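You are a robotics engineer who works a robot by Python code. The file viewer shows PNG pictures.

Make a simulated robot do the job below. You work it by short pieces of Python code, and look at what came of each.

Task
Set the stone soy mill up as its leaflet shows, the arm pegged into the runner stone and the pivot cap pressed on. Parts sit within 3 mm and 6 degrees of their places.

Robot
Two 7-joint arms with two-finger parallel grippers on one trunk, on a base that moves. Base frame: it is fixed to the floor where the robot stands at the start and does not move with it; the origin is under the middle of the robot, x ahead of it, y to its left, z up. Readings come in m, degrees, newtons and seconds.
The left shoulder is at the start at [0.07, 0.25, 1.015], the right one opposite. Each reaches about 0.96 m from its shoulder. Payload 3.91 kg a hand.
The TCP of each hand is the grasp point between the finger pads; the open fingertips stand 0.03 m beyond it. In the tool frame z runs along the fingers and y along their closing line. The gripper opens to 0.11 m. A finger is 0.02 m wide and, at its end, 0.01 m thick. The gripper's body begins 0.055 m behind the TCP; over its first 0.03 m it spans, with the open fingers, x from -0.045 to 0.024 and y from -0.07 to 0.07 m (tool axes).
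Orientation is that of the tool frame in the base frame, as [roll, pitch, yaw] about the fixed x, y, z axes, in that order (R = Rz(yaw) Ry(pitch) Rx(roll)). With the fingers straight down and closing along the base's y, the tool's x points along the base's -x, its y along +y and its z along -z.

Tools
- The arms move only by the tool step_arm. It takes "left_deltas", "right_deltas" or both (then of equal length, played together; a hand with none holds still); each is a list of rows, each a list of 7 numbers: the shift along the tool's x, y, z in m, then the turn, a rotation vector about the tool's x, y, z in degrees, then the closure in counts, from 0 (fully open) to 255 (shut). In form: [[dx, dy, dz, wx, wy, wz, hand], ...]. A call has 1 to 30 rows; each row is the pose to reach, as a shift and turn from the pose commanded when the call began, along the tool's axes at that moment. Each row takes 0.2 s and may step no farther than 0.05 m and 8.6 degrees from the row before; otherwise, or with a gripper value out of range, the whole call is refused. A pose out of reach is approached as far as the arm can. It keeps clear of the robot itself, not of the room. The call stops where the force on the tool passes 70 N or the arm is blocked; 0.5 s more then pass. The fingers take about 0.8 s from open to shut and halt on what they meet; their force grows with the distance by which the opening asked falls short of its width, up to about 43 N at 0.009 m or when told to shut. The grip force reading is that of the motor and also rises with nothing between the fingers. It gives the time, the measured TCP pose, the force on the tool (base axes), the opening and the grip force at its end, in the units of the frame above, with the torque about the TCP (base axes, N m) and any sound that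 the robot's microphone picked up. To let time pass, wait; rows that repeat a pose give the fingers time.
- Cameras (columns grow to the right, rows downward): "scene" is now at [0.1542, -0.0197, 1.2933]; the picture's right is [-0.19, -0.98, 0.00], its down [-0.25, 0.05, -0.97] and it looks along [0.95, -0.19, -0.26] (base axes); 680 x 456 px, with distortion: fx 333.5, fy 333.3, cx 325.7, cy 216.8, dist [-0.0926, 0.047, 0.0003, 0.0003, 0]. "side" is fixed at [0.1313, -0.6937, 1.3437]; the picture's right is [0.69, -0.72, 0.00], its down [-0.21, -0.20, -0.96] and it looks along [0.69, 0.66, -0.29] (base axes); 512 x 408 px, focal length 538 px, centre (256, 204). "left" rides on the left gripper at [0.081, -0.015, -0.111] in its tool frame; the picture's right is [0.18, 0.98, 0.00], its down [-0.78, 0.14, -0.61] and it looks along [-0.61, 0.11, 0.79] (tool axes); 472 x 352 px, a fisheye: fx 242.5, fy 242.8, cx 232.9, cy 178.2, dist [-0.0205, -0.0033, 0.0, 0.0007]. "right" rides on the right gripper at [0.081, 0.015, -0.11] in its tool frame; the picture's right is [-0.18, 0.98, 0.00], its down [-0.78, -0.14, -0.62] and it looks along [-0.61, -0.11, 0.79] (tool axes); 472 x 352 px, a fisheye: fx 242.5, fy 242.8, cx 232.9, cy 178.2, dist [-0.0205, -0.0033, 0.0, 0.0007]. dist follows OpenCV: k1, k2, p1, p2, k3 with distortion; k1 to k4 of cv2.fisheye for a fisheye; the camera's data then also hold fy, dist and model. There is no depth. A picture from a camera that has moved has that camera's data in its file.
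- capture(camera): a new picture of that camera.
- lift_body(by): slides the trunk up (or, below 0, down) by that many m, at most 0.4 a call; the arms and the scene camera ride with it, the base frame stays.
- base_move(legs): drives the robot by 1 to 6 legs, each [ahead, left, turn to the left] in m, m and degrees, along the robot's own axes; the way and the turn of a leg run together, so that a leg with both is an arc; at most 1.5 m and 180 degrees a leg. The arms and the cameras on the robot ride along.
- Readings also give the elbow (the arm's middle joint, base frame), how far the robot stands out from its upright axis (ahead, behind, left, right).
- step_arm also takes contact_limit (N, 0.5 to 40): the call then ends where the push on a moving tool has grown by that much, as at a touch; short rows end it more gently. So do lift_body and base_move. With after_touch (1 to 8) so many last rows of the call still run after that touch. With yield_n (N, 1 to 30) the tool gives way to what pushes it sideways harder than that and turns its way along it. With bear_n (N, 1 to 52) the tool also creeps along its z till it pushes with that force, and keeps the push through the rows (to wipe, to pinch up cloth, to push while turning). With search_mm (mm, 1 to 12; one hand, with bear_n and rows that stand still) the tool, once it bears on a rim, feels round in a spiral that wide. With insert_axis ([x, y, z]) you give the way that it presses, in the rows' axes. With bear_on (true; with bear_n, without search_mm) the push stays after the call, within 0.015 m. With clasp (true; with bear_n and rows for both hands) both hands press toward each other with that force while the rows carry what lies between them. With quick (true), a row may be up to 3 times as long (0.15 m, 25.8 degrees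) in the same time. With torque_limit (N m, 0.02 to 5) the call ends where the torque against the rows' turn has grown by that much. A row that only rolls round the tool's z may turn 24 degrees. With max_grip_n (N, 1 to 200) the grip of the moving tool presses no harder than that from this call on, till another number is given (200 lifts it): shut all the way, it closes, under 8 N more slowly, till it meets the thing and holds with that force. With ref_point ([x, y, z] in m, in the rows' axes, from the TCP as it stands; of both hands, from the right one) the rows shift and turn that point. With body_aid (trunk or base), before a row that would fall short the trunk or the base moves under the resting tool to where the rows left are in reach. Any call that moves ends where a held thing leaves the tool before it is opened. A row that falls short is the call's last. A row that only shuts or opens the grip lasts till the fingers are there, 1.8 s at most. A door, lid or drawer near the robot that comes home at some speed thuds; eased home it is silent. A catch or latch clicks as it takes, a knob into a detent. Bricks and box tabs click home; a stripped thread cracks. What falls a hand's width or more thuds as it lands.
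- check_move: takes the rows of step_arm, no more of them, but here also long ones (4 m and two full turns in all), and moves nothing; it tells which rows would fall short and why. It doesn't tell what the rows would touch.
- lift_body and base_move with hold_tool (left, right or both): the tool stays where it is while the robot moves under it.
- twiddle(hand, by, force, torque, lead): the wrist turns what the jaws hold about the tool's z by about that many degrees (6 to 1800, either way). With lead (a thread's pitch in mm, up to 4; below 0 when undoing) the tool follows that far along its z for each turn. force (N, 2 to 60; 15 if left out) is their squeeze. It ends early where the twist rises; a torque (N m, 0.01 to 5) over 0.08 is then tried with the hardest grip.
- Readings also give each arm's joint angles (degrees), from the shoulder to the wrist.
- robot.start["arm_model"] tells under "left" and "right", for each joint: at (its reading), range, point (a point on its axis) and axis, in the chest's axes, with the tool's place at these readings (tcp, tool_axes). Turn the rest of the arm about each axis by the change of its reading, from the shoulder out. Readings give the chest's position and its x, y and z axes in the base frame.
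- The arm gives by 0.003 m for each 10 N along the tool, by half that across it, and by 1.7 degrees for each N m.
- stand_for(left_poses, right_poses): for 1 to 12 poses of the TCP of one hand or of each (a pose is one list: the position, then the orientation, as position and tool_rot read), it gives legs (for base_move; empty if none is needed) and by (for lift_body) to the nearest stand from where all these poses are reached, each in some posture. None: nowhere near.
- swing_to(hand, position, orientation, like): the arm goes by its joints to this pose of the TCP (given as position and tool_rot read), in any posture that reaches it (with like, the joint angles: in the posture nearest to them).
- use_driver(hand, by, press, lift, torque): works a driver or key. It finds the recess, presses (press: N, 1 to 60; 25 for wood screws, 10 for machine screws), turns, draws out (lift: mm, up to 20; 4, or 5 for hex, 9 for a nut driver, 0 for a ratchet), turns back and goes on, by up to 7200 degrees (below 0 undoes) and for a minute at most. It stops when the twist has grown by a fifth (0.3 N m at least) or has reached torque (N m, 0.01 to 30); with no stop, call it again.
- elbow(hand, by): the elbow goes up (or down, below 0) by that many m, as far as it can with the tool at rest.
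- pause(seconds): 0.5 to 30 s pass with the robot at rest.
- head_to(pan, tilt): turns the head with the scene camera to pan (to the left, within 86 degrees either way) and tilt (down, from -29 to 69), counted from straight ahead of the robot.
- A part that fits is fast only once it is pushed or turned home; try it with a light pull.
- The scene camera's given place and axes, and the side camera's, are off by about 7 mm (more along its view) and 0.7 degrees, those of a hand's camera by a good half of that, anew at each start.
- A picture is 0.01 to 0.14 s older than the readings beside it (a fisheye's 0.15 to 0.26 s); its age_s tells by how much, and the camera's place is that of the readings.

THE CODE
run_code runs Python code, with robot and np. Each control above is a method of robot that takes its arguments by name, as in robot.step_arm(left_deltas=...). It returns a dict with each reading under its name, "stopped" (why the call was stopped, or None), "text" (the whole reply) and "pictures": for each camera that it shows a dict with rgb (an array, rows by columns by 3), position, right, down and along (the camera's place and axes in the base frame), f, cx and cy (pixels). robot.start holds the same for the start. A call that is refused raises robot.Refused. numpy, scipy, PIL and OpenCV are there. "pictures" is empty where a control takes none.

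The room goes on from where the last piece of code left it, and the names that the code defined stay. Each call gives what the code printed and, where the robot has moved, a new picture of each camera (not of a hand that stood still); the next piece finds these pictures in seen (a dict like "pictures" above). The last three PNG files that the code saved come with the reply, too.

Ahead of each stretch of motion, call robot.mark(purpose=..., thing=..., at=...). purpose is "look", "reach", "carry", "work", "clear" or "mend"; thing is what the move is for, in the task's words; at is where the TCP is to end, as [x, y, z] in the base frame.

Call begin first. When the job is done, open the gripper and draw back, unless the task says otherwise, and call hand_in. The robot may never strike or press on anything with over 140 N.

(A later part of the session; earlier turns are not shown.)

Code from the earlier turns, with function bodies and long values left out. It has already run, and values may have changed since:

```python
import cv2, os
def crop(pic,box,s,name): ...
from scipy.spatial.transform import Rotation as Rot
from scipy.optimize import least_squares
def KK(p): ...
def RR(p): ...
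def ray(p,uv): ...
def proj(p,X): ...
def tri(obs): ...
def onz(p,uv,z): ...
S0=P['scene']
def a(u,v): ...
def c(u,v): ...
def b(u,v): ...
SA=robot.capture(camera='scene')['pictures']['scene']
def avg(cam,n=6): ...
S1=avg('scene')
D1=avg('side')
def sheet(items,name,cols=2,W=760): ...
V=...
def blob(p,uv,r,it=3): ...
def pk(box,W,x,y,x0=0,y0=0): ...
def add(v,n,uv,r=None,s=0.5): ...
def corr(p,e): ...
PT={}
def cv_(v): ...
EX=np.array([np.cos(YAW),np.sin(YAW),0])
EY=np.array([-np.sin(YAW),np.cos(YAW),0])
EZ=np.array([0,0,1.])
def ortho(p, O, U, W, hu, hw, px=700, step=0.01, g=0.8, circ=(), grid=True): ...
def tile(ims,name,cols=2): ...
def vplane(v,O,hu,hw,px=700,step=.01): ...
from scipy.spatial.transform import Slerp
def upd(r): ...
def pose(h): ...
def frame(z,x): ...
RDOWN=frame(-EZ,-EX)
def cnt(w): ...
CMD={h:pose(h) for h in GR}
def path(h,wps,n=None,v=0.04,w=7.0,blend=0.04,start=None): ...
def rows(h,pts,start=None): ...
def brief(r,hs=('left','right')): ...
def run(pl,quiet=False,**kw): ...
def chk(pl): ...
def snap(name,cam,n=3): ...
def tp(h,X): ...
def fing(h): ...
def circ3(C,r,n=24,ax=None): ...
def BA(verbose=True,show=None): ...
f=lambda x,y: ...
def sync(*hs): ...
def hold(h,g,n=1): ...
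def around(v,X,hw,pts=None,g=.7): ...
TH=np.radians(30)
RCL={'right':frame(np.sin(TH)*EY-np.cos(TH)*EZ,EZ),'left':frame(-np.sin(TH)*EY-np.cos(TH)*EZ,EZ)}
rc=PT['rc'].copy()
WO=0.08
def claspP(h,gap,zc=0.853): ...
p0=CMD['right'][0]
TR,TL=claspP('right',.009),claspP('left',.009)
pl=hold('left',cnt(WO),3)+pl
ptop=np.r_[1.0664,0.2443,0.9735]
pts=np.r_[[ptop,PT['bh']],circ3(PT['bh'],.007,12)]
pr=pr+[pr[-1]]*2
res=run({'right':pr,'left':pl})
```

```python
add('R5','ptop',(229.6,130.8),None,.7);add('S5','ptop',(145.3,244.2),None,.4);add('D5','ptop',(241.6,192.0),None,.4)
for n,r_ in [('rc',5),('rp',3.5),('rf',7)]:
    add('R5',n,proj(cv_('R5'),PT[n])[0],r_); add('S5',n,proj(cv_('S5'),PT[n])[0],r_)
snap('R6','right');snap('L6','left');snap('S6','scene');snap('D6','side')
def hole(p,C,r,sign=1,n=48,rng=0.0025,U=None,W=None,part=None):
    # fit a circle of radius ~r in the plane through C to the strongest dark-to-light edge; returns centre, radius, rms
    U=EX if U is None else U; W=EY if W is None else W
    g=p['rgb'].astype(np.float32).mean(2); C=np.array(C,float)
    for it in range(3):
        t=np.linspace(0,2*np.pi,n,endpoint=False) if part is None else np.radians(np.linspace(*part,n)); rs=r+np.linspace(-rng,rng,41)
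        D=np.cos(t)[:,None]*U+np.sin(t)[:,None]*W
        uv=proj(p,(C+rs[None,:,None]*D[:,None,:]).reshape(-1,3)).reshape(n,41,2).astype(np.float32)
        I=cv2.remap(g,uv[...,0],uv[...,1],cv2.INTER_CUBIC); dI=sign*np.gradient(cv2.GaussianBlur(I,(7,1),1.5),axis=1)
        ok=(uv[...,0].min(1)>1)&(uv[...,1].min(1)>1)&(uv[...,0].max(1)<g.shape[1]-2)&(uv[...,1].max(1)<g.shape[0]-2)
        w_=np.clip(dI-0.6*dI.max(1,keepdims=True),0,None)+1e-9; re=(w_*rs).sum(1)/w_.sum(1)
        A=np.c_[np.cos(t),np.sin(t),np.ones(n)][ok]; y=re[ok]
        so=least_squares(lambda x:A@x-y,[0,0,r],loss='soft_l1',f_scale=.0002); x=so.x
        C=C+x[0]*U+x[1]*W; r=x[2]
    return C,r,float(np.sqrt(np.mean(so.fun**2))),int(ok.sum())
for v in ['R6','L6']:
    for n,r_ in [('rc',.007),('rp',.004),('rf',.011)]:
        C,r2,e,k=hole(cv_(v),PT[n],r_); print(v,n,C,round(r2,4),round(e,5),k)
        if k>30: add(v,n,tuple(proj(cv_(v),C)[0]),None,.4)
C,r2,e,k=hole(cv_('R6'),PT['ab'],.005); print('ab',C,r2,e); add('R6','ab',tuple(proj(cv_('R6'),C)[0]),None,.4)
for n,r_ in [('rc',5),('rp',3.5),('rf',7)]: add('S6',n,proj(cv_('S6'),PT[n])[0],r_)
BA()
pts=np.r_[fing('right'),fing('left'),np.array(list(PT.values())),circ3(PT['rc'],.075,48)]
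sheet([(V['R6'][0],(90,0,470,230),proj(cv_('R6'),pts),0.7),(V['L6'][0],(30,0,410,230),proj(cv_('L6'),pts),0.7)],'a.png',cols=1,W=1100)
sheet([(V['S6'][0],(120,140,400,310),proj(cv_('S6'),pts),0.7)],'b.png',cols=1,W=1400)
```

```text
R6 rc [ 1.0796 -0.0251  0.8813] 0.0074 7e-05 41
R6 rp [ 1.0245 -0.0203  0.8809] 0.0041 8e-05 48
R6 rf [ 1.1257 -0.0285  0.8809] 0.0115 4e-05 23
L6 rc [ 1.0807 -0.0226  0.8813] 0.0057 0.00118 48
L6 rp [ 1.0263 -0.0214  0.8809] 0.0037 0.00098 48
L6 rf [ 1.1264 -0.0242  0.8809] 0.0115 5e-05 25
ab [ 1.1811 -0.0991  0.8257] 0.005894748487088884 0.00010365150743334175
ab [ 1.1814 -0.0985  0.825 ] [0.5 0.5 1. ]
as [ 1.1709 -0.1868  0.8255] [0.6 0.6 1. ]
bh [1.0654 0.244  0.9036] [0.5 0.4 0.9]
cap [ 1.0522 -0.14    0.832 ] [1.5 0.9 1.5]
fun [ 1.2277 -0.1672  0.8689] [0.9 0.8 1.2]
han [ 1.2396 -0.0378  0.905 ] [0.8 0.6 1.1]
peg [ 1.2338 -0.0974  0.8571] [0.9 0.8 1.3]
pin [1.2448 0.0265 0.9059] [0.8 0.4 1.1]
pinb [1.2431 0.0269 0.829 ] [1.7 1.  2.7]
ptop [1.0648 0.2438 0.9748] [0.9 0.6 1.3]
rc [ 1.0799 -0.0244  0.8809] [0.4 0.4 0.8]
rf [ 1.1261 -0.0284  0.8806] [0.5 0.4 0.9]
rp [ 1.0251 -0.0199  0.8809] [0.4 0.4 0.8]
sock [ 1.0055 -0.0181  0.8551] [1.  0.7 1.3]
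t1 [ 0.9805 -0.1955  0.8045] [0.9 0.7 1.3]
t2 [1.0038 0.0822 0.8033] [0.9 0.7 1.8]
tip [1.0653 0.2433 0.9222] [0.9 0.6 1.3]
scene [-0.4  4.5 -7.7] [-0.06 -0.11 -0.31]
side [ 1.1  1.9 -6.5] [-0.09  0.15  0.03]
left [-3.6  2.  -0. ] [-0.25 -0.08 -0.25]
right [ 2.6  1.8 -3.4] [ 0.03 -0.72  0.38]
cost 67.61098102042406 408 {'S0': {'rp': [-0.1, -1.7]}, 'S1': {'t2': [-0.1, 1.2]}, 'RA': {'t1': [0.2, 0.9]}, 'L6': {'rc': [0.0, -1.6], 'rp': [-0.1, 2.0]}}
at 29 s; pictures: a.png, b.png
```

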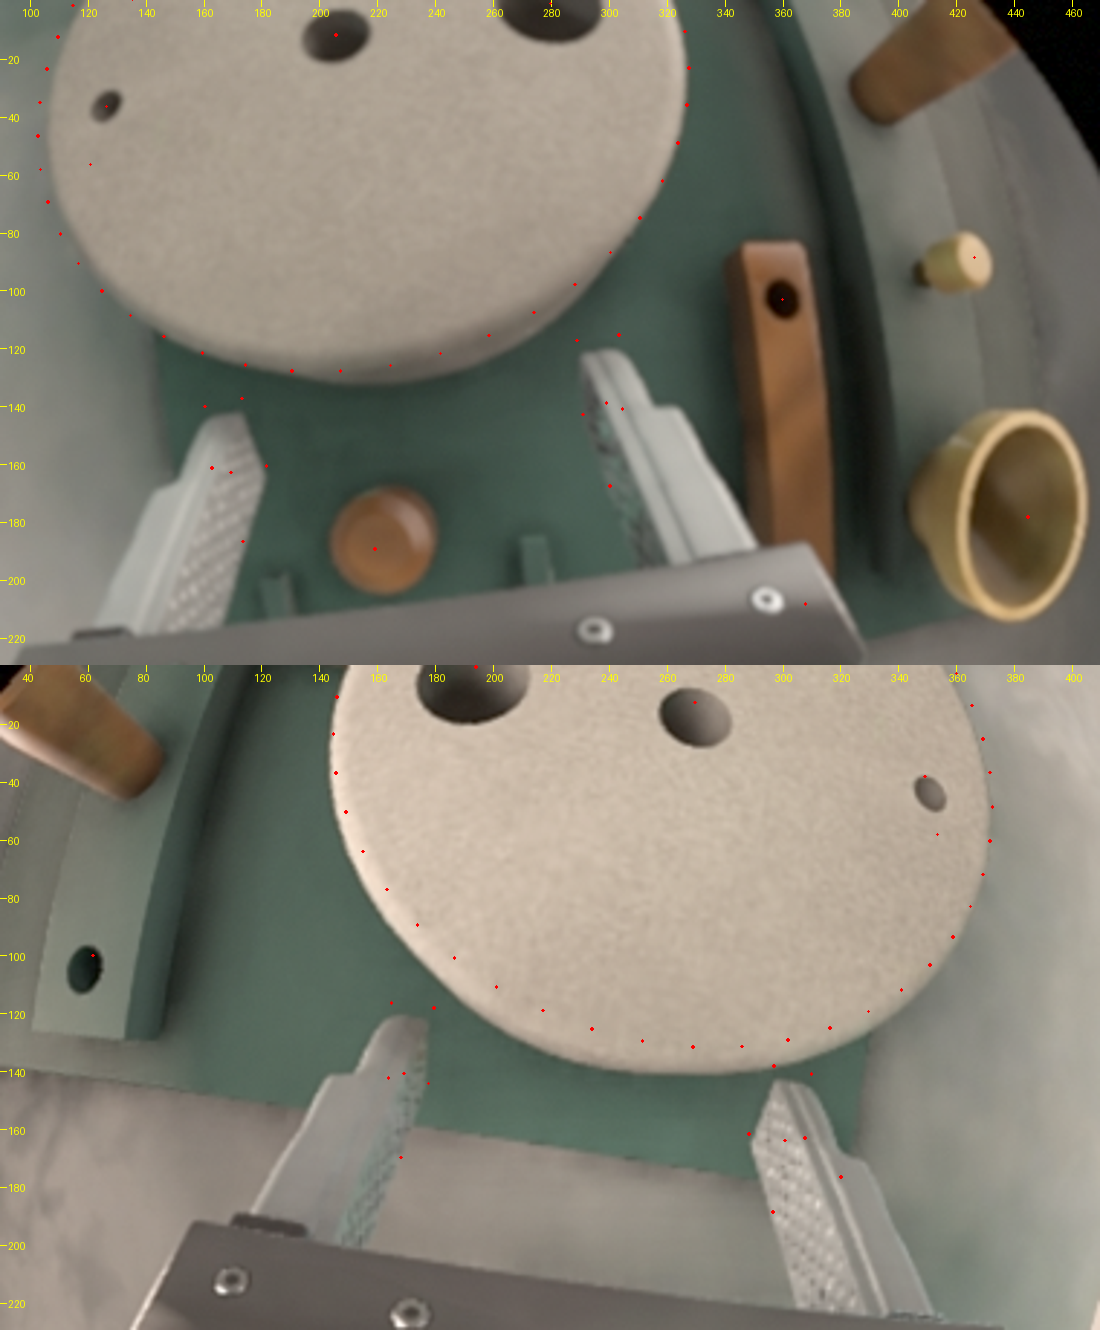

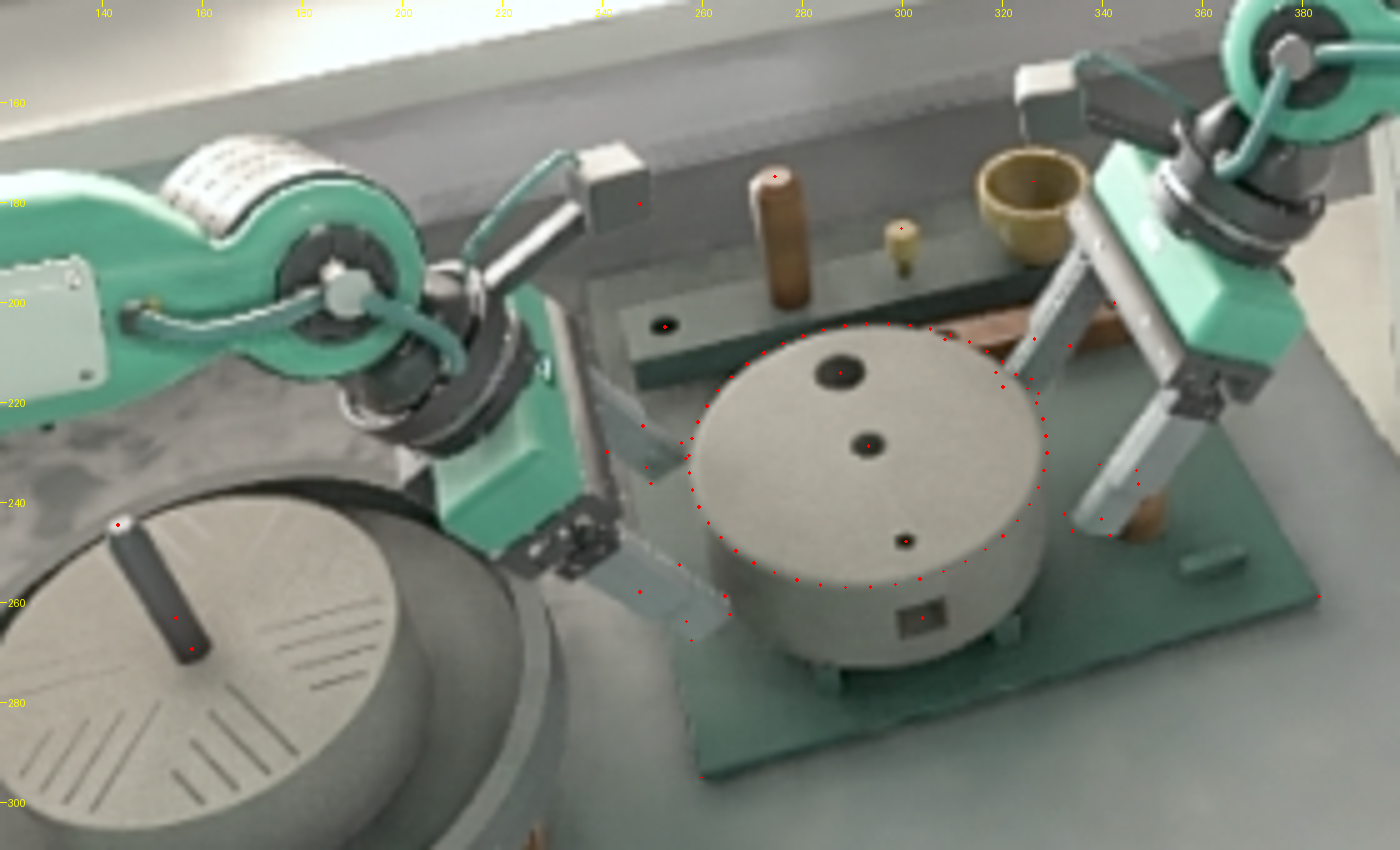

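```python
f=lambda x,y:pk((30,0,410,230),1100,x,y,0,665)
def addhole(v,n,uv,z,r_,s=.4,**k):
    C,r2,e,kk=hole(cv_(v),onz(cv_(v),uv,z),r_,**k); print(v,n,C,round(r2,4),round(e,5),kk); add(v,n,tuple(proj(cv_(v),C)[0]),None,s); return C
addhole('L6','rc',f(696,717),.881,.0073);addhole('L6','rp',f(930,794),.881,.004);addhole('L6','rf',f(473,684),.881,.0115,.7)
addhole('L6','rack',f(85,970),.829,.007);add('S6','rack',pk((120,140,400,310),1400,664,326),4.5)
f=lambda x,y:pk((90,0,470,230),1100,x,y)
add('R6','cap',f(382,550),None,1.2);add('R6','peg',f(975,262),None,.8);add('R6','fun',f(1022,515),None,.8)
BA()
for h in('left','right'):
    p,R=pose(h); c_=p+R@[.01,0,.03]-PT['rc']; print(h,'tip mid rel. stone',c_@EX,c_@EY,c_[2])
```

```text
L6 rc [ 1.0796 -0.0205  0.881 ] 0.0078 6e-05 48
L6 rp [ 1.0237 -0.0156  0.881 ] 0.0045 7e-05 48
L6 rf [ 1.1262 -0.0246  0.881 ] 0.0118 6e-05 27
L6 rack [1.2459 0.0312 0.829 ] 0.0074 0.00012 48
ab [ 1.1813 -0.0978  0.8251] [0.5 0.5 1. ]
as [ 1.171  -0.1862  0.8251] [0.5 0.6 1. ]
bh [1.0643 0.2441 0.9044] [0.5 0.4 0.9]
cap [ 1.0533 -0.1397  0.8309] [0.9 0.7 1.2]
fun [ 1.2275 -0.1663  0.8682] [0.8 0.7 1.2]
han [ 1.2393 -0.0374  0.9049] [0.8 0.6 1.1]
peg [ 1.2339 -0.0973  0.8566] [0.9 0.6 1.2]
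pin [1.2443 0.0268 0.9059] [0.8 0.4 1.1]
pinb [1.2427 0.0274 0.829 ] [1.7 1.  2.7]
ptop [1.0639 0.244  0.9753] [0.9 0.6 1.3]
rack [1.2475 0.0275 0.8251] [3.9 0.8 4.5]
rc [ 1.0798 -0.0238  0.8807] [0.4 0.4 0.8]
rf [ 1.126  -0.0278  0.8803] [0.4 0.4 0.8]
rp [ 1.0249 -0.0191  0.8807] [0.4 0.4 0.8]
sock [ 1.0054 -0.0175  0.8549] [1.  0.7 1.3]
t1 [ 0.9808 -0.195   0.8037] [0.9 0.7 1.3]
t2 [1.0037 0.0827 0.8034] [0.9 0.7 1.8]
tip [1.0644 0.2435 0.9228] [0.9 0.6 1.3]
scene [-1.2  5.4 -7.3] [-0.03 -0.09 -0.28]
side [ 1.4  2.2 -8.3] [-0.06  0.11  0.11]
left [-3.  -2.3  1. ] [-0.47 -0.13 -0.46]
right [ 2.3  1.  -3.4] [-0.02 -0.62  0.37]
cost 62.884902184942355 420 {'S0': {'rp': [-0.2, -1.6]}, 'S1': {'t2': [-0.0, 1.1]}, 'RA': {'t1': [0.3, 0.9]}, 'R2': {'k0': [0.6, 1.5], 'k1': [-0.9, 1.1]}, 'R6': {'fun': [1.1, 0.5]}}
left tip mid rel. stone 0.0038424038523410813 0.0723333760626812 -0.026851393051389394
right tip mid rel. stone 9.414227936756101e-07 -0.07391292122259072 -0.027686174161941857
at 29 s; pictures: none, as the robot has not moved
```

```python
rc=PT['rc'].copy(); sync('left','right')
robot.mark(purpose="reach",thing="runner stone",at=claspP('right',0).tolist())
res=run({h:path(h,[(claspP(h,-0.0005),RCL[h],cnt(WO))],n=3) for h in('left','right')})
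def refp(X):
    p,R=CMD['right']; return (R.T@(X-p)).tolist()
res=run({h:hold(h,cnt(WO),6) for h in('left','right')},bear_n=36,clasp=True,ref_point=refp(np.r_[rc[:2],0.853]))
snap('R7','right');snap('L7','left');snap('S7','scene');snap('D7','side')
pts=np.r_[circ3(PT['rc'],.075,48),circ3(PT['rc']-[0,0,.056],.075,48)]
sheet([around('S7',PT['rc']-[0,0,.03],60,pts),around('D7',PT['rc']-[0,0,.03],50,pts)],'a.png')
```

```text
t 30.3 stopped: None
  left [1.085, 0.0638, 0.8738] [180.0, -29.8, -94.6] F [2.1, 3.0, -0.2] T [0.05, -0.07, 0.13] gap 0.0803 0.7 
    q [90.8, 21.1, -109.8, 90.4, -74.7, 43.2, -29.3]
  right [1.0729, -0.1101, 0.874] [179.9, -30.1, 85.4] F [-0.4, -0.3, 0.0] T [-0.01, -0.01, 0.01] gap 0.0804 0.0 
    q [77.5, 52.2, -91.3, 97.0, -75.4, 59.3, -52.6]
  > left joints allow a turn about the tool's z of: [140.0, -240.0]
  > right joints allow a turn about the tool's z of: [230.0, -120.0]
t 31.6 stopped: None
  left [1.0852, 0.0623, 0.8729] [179.7, -28.0, -94.5] F [0.4, 37.5, 0.5] T [0.79, 0.0, -0.21] gap 0.0824 10.1 
    q [91.1, 20.0, -110.0, 89.5, -74.7, 44.9, -28.8]
  right [1.0727, -0.108, 0.8735] [-179.8, -28.2, 85.0] F [-4.5, -34.3, 0.7] T [-0.66, 0.16, 0.29] gap 0.0822 8.4 
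    q [78.1, 51.3, -91.8, 97.0, -77.0, 60.5, -50.7]
  > left joints allow a turn about the tool's z of: [140.0, -240.0]
  > right joints allow a turn about the tool's z of: [250.0, -120.0]
at 32 s; pictures: scene, right, left, side, a.png
```

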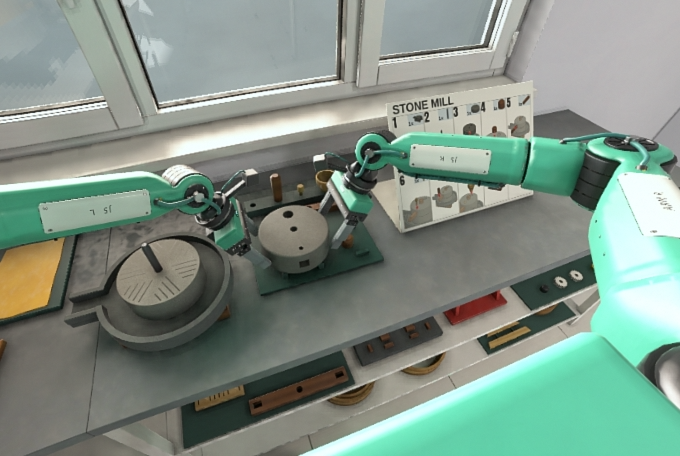

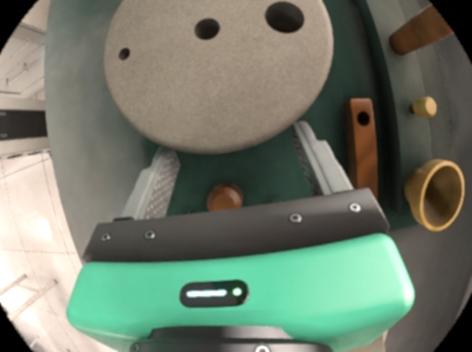

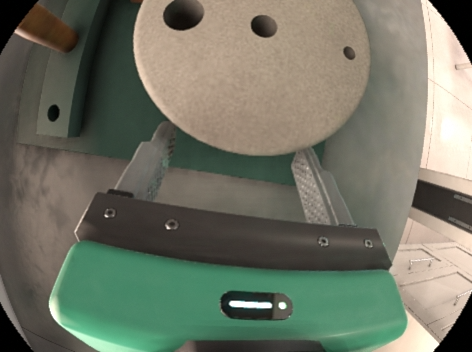

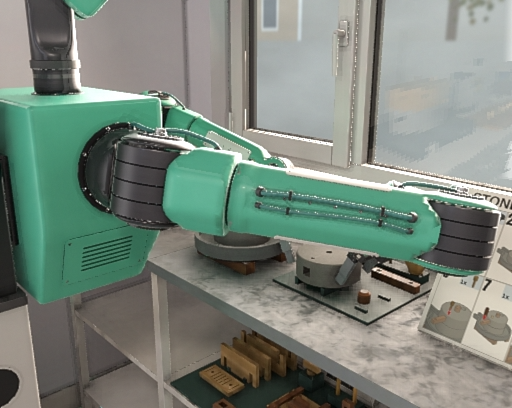

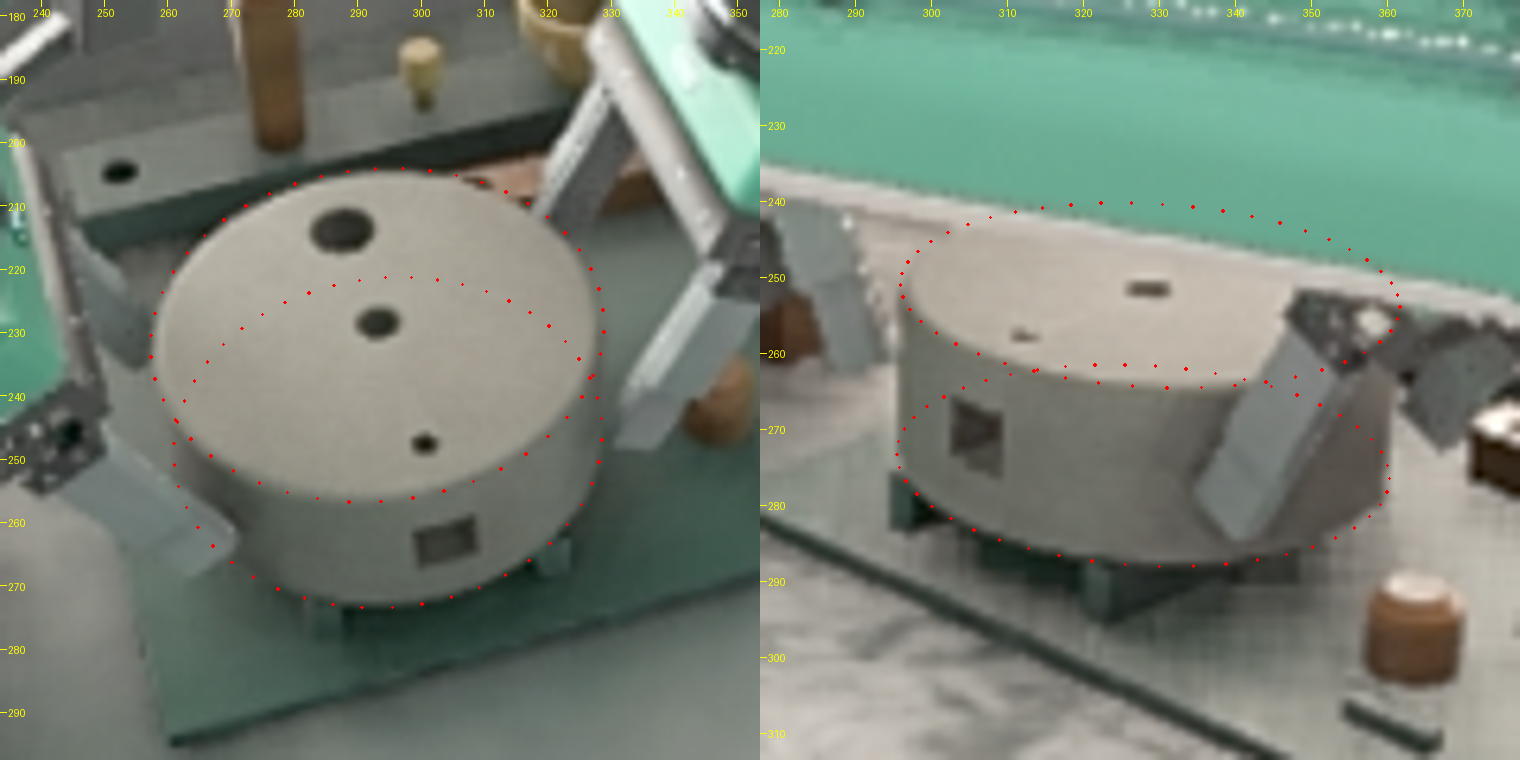

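```python
def cmove(offs,F=36,R=None,**kw):
    for h in('left','right'): CMD[h]=(pose(h)[0],RCL[h])
    mid=(CMD['left'][0]+CMD['right'][0])/2-[0,0,.02]
    return run({h:[(CMD[h][0]+np.array(o),RCL[h],cnt(WO)) for o in offs] for h in('left','right')},bear_n=F,clasp=True,ref_point=refp(mid),**kw)
def stone(tag,zg):
    out={}
    for cam,pre in(('right','R'),('left','L')):
        v=pre+tag; 
        if v not in V: snap(v,cam)
    return out
def track(tag,ref='7'):
    # find the three holes in both hand pictures, starting from their pixel places in the ref pictures, and triangulate
    out={}
    for cam,pre in(('right','R'),('left','L')):
        if pre+tag not in V: snap(pre+tag,cam)
    for n,r_ in [('rc',.0075),('rp',.0042),('rf',.0115)]:
        X,_=tri([(cv_(pre+tag),HUV[pre][n]) for pre in 'RL']); ob=[]
        for pre in 'RL':
            C,r2,e,k=hole(cv_(pre+tag),onz(cv_(pre+tag),HUV[pre][n],X[2]),r_); uv=proj(cv_(pre+tag),C)[0]; ob.append((cv_(pre+tag),uv))
            print('  ',n,pre,'px shift',(uv-HUV[pre][n]).round(1),round(e*1e3,2),end=';'); HUV[pre][n]=uv
        out[n],e=tri(ob); print(out[n],e)
    d=out['rf']-out['rp']; print('yaw',np.degrees(np.arctan2(d[1],d[0])).round(2),'pitch',np.degrees(np.arcsin(d[2]/np.linalg.norm(d))).round(2))
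    return out
HUV={pre:{n:proj(cv_(pre+'7'),PT[n])[0] for n in('rc','rp','rf')} for pre in 'RL'}
o7=track('7'); mid7=(pose('left')[0]+pose('right')[0])/2; print(mid7)
robot.mark(purpose="carry",thing="runner stone",at=(claspP('right',0)+[PT['bh'][0]-rc[0],PT['bh'][1]-rc[1],0.08]).tolist())
res=cmove([[0,0,z] for z in(.003,.008,.014,.02,.024,.025)])
o8=track('8'); mid8=(pose('left')[0]+pose('right')[0])/2; print(mid8-mid7,o8['rc']-o7['rc'])
```

```text
rc R px shift [1.1 0. ] 0.05;   rc L px shift [-1.6  0.1] 0.06;[ 1.0805 -0.0238  0.8802] [0.0001, 0.0001]
   rp R px shift [ 1.3 -0.2] 0.05;   rp L px shift [-1.7 -0.2] 0.08;[ 1.0257 -0.0191  0.8802] [0.0001, 0.0001]
   rf R px shift [ 0.4 -0.3] 0.06;   rf L px shift [-0.8  0.2] 0.06;[ 1.1263 -0.0276  0.8803] [0.0001, 0.0001]
yaw -4.83 pitch 0.08
[ 1.0789 -0.0228  0.8732]
t 33.2 stopped: None
  left [1.0862, 0.0619, 0.8974] [179.8, -27.7, -94.4] F [-0.4, 37.5, -3.3] T [0.84, -0.08, -0.2] gap 0.0825 10.8 
    q [93.1, 20.4, -109.0, 90.5, -73.9, 46.7, -28.0]
  right [1.073, -0.109, 0.8988] [-179.7, -28.1, 84.9] F [-6.1, -31.5, -1.9] T [-0.72, 0.11, 0.2] gap 0.0825 9.2 
    q [80.0, 51.9, -90.8, 98.2, -76.3, 62.6, -49.2]
  > left joints allow a turn about the tool's z of: [140.0, -240.0]
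  > right joints allow a turn about the tool's z of: [250.0, -120.0]
   rc R px shift [-0.  1.] 1.11;   rc L px shift [-0.2 -0.9] 1.14;[ 1.0806 -0.024   0.9065] [0.0005, 0.0005]
   rp R px shift [-0.7  1.1] 1.03;   rp L px shift [-0.1  0.6] 1.11;[ 1.0263 -0.0188  0.9055] [0.0007, 0.0007]
   rf R px shift [ 0.8 -2. ] 1.13;   rf L px shift [-1.8  3.8] 1.09;[ 1.1264 -0.0253  0.9055] [0.0, 0.0]
yaw -3.7 pitch -0.02
[ 0.0007 -0.0007  0.0249] [ 0.0001 -0.0002  0.0263]
at 33 s; pictures: scene, right, left, side
```

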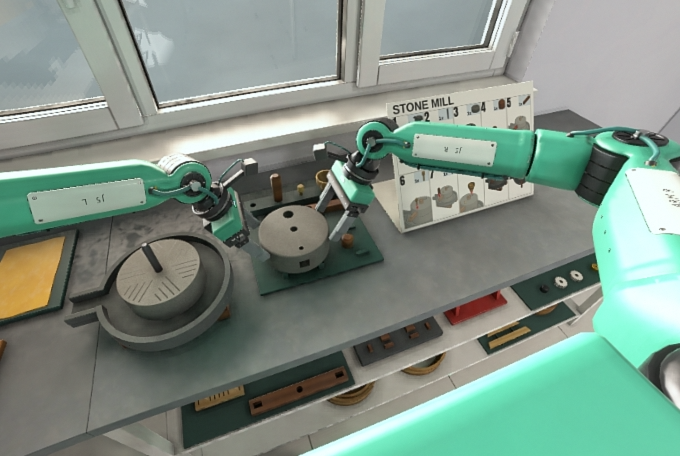

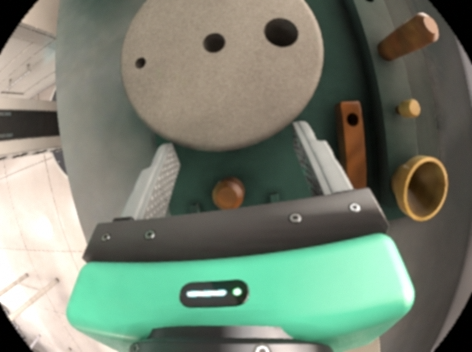

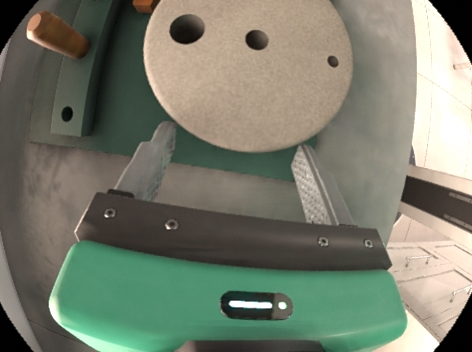

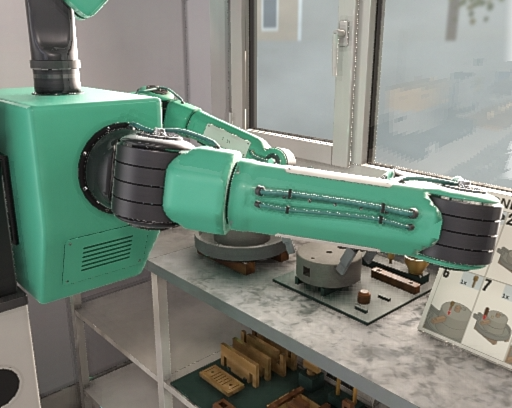

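```python
res=upd(robot.pause(seconds=1.0)); brief(res)
crop(V['R6'][0],(115,125,205,225),8,'a.png')
sheet([(V['L6'][0],(280,130,360,230)),(V['R6'][0],(280,110,360,210))],'b.png')
sheet([(D1,(270,235,400,310),None,.6),(S0,(230,255,335,315),None,.6),(SA,(280,370,400,456),None,.6),(S1,(250,235,350,300),None,.6)],'c.png')
```

```text
t 34.2 stopped: None
  left [1.0862, 0.0619, 0.8974] [179.7, -27.8, -94.4] F [0.8, 37.9, -1.5] T [0.91, -0.07, -0.26] gap 0.0825 10.0 
    q [93.0, 20.5, -108.9, 90.5, -73.9, 46.7, -28.0]
  right [1.073, -0.109, 0.8989] [-179.8, -28.1, 84.9] F [-6.0, -33.3, -1.1] T [-0.76, 0.11, 0.24] gap 0.0825 9.3 
    q [80.0, 51.9, -90.8, 98.3, -76.3, 62.6, -49.2]
at 34 s; pictures: scene, side, a.png, b.png, c.png
```

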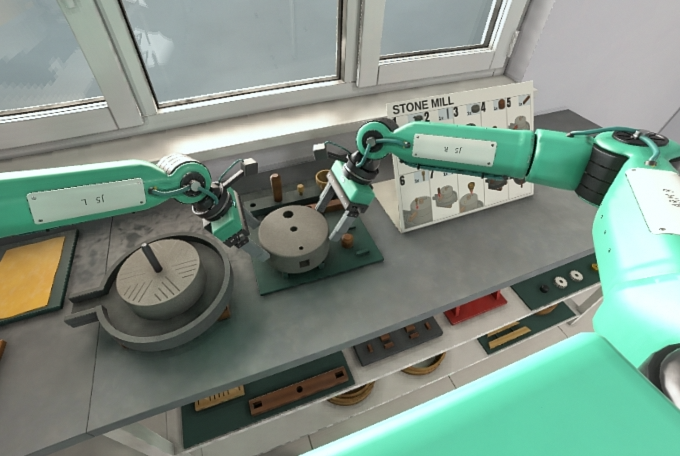

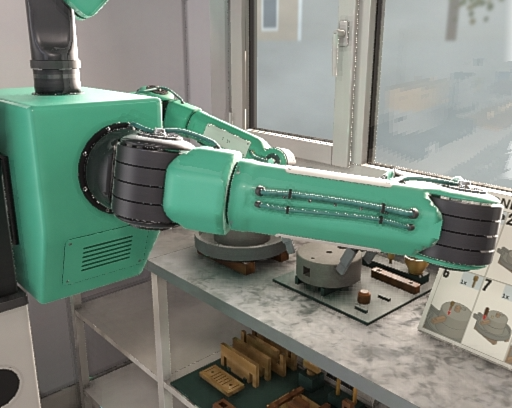

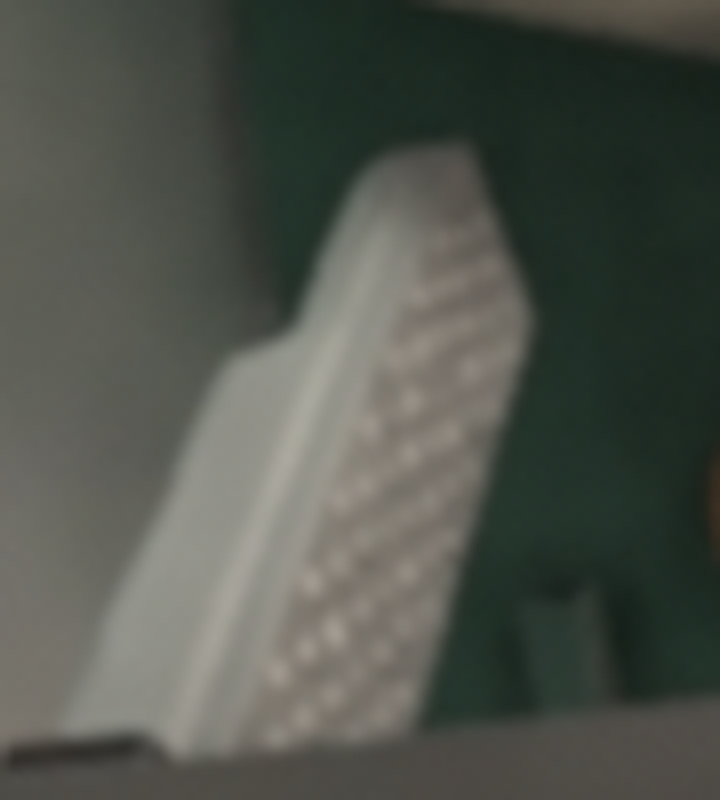

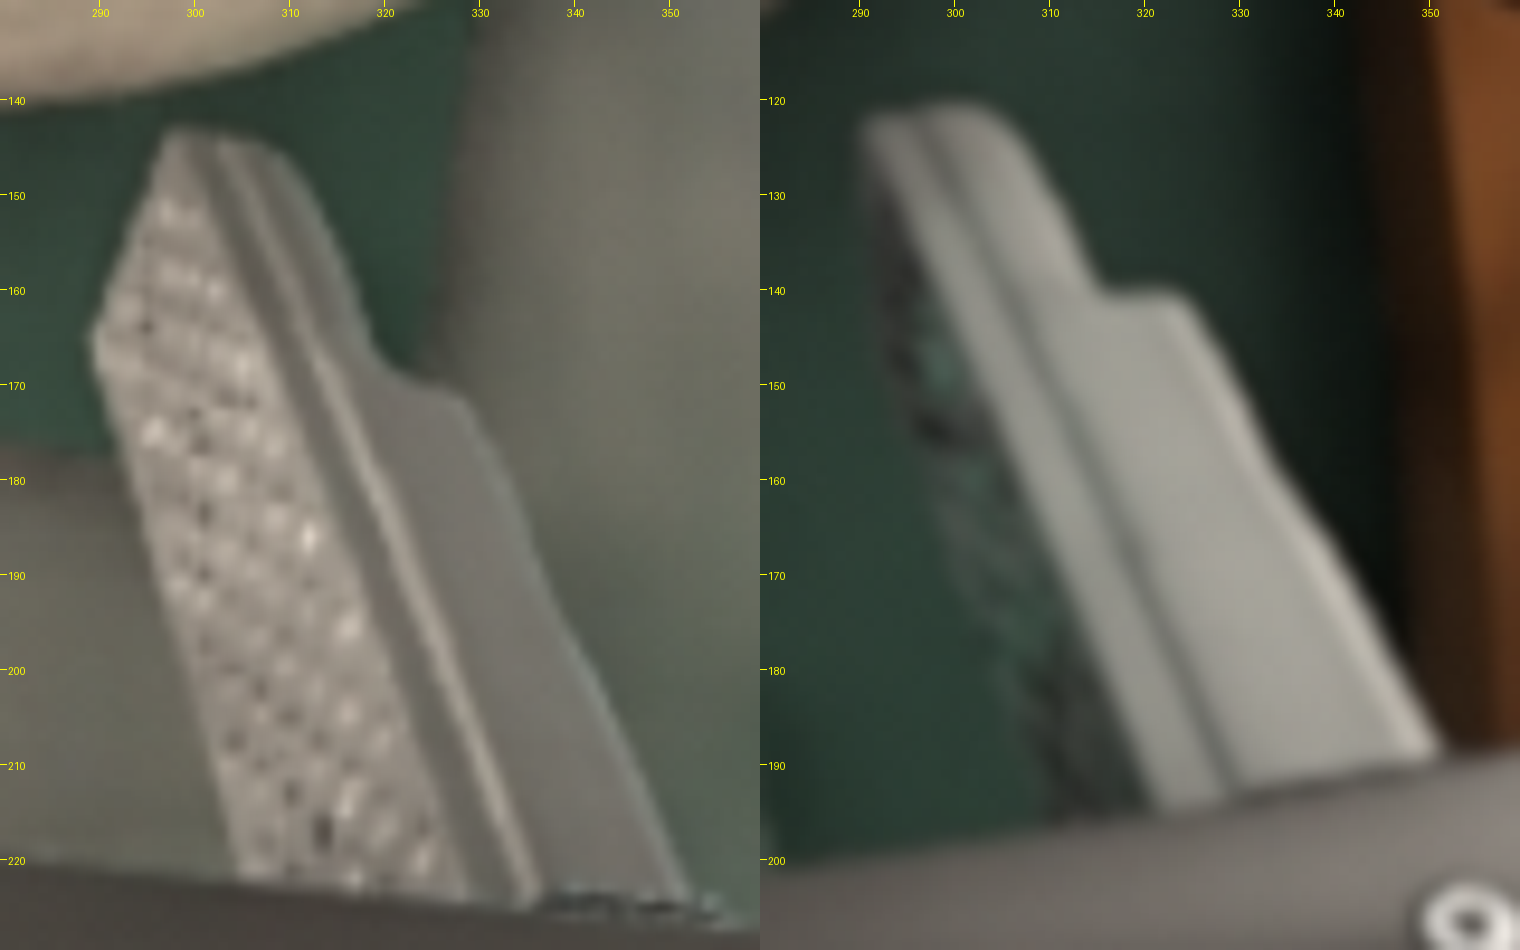

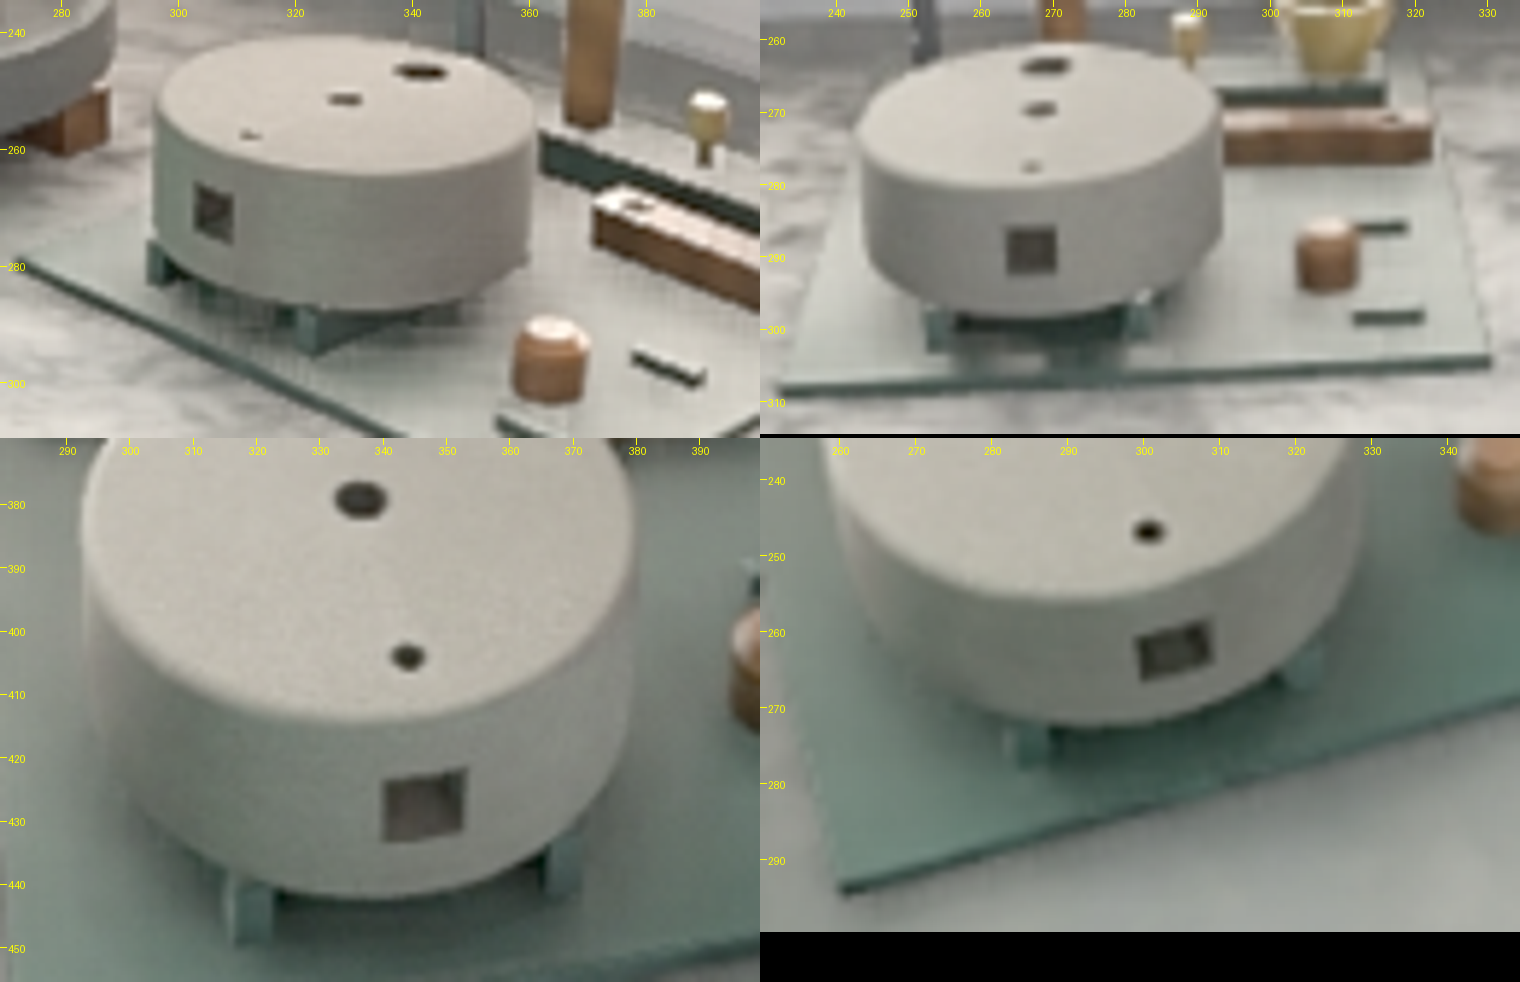

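```python
res=upd(robot.pause(seconds=3.0)); brief(res)
snap('R9','right');snap('L9','left');snap('S9','scene');snap('D9','side')
pts=np.r_[fing('right'),fing('left'),circ3(PT['rc'],.075,48)]
sheet([(V['D9'][0],(275,225,385,300),proj(cv_('D9'),pts),.6),(V['S9'][0],(235,190,350,280),proj(cv_('S9'),pts),.6),(V['R9'][0],(130,90,330,190),proj(cv_('R9'),pts),.6),(V['L9'][0],(130,90,330,190),proj(cv_('L9'),pts),.6)],'a.png')
```

```text
t 37.2 stopped: None
  left [1.0863, 0.0618, 0.8974] [179.7, -27.8, -94.4] F [1.1, 38.5, -2.4] T [0.85, -0.06, -0.22] gap 0.0825 10.3 
    q [93.0, 20.5, -108.9, 90.5, -73.9, 46.7, -28.0]
  right [1.073, -0.109, 0.8989] [-179.8, -28.1, 84.9] F [-4.7, -33.3, -1.8] T [-0.74, 0.1, 0.21] gap 0.0825 8.9 
    q [80.0, 51.9, -90.8, 98.3, -76.3, 62.6, -49.2]
at 37 s; pictures: scene, side, a.png
```

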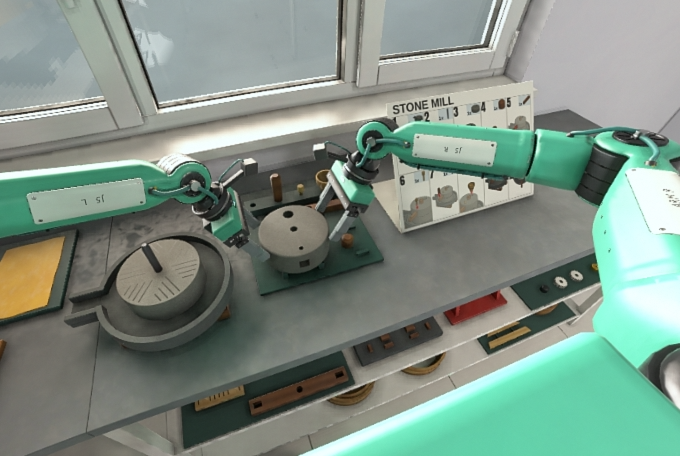

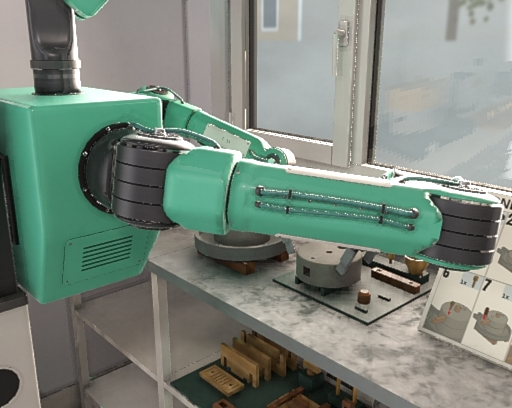

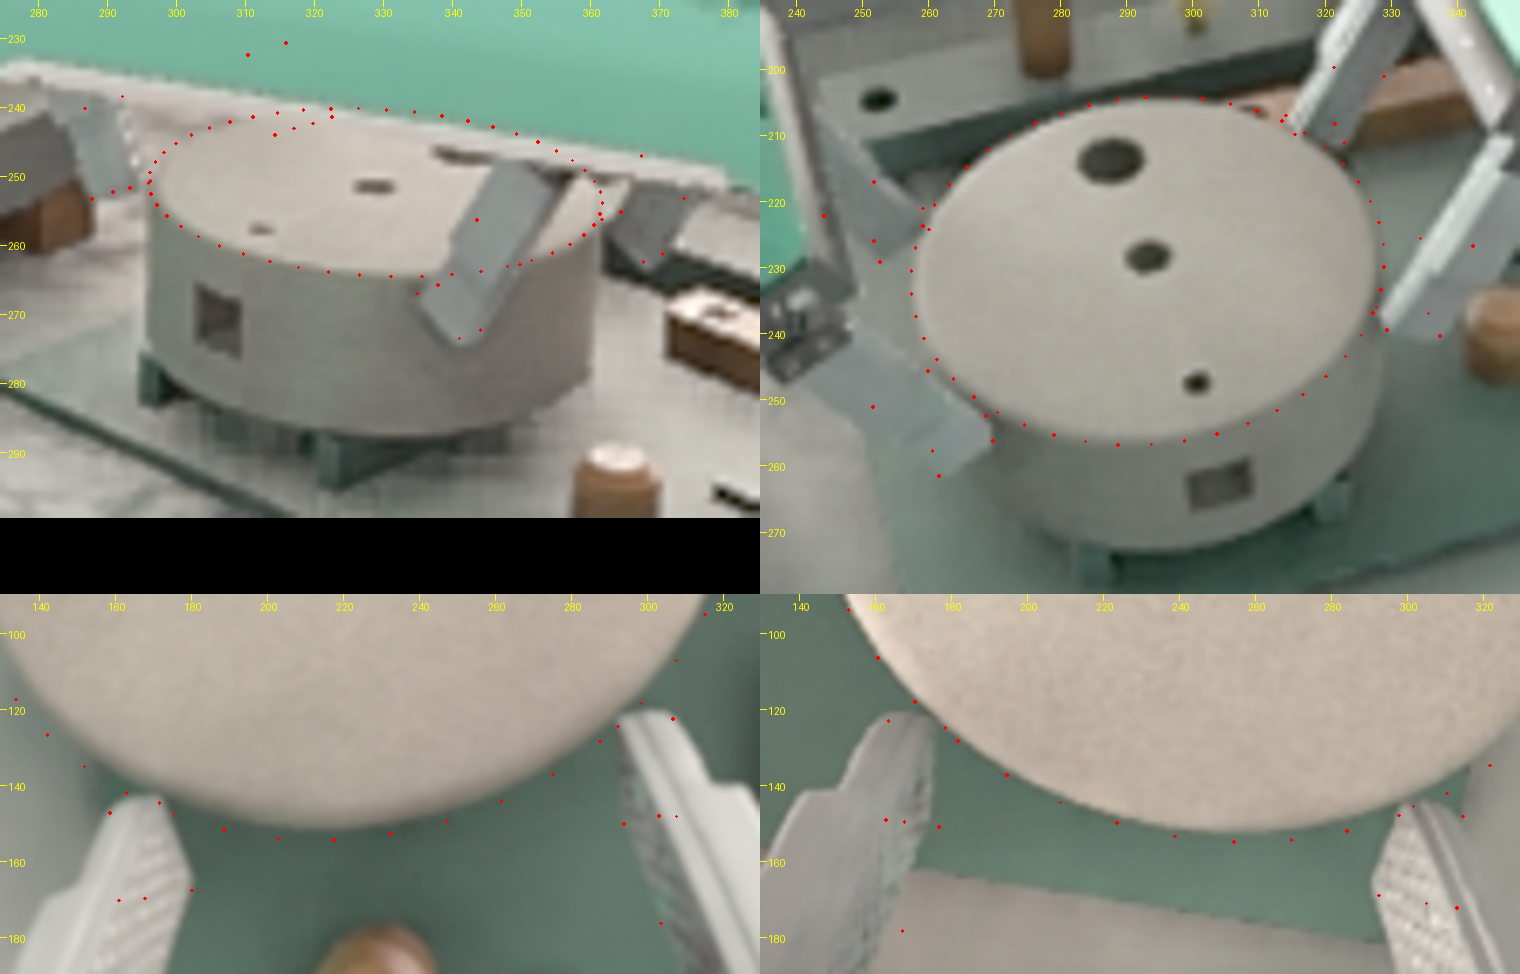

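```python
robot.mark(purpose="mend",thing="runner stone",at=claspP('right',0).tolist())
res=cmove([[0,0,-z] for z in(.003,.008,.014,.019,.022,.023,.023,.023)])
```

```text
t 39.0 stopped: None
  left [1.0882, 0.0608, 0.8739] [179.6, -28.0, -94.6] F [0.3, 36.5, 0.4] T [0.81, 0.01, -0.24] gap 0.0824 10.0 
    q [91.0, 20.1, -109.5, 89.5, -74.8, 45.4, -28.8]
  right [1.0729, -0.1088, 0.8761] [-179.7, -28.1, 85.0] F [-5.6, -32.8, -0.2] T [-0.7, 0.15, 0.24] gap 0.0826 8.5 
    q [78.0, 51.4, -91.2, 97.2, -77.3, 60.9, -50.3]
  > left joints allow a turn about the tool's z of: [140.0, -240.0]
  > right joints allow a turn about the tool's z of: [250.0, -120.0]
at 39 s; pictures: scene, right, left, side
```

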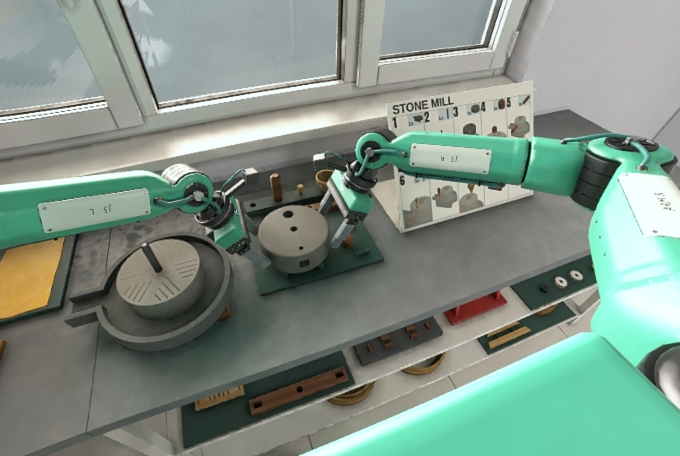

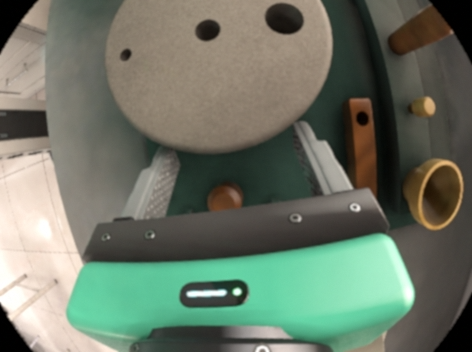

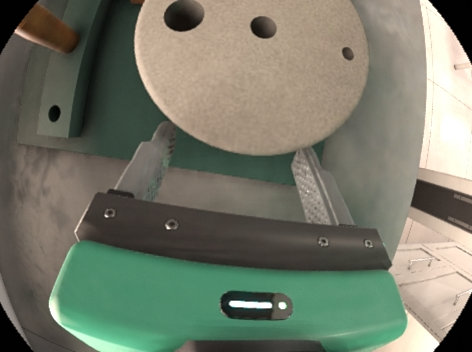

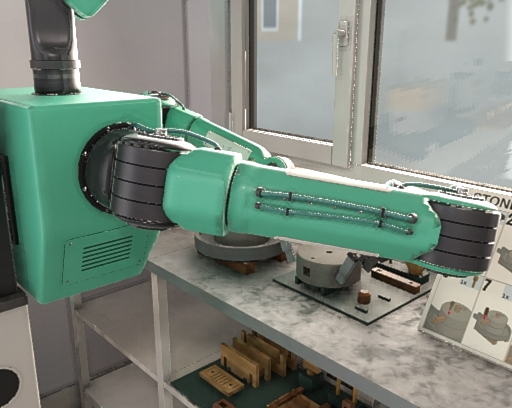

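```python
for h in('left','right'): CMD[h]=(pose(h)[0],RCL[h])
res=run({h:[(CMD[h][0]+[0,0,z],RCL[h],cnt(WO)) for z in(.002,.005,.008,.011,.012)] for h in('left','right')})
```

```text
t 40.2 stopped: None
  left [1.0869, 0.0618, 0.8865] [179.7, -27.8, -94.5] F [0.0, 37.4, -2.6] T [0.86, -0.1, -0.29] gap 0.0824 9.9 
    q [91.9, 20.3, -109.1, 90.0, -74.5, 46.2, -28.3]
  right [1.073, -0.1093, 0.8862] [-179.6, -28.0, 85.0] F [-6.6, -36.0, -0.7] T [-0.78, 0.09, 0.24] gap 0.0827 9.2 
    q [78.8, 51.6, -90.8, 97.7, -77.0, 62.0, -49.7]
  > left joints allow a turn about the tool's z of: [140.0, -240.0]
  > right joints allow a turn about the tool's z of: [250.0, -120.0]
at 40 s; pictures: scene, right, left, side
```

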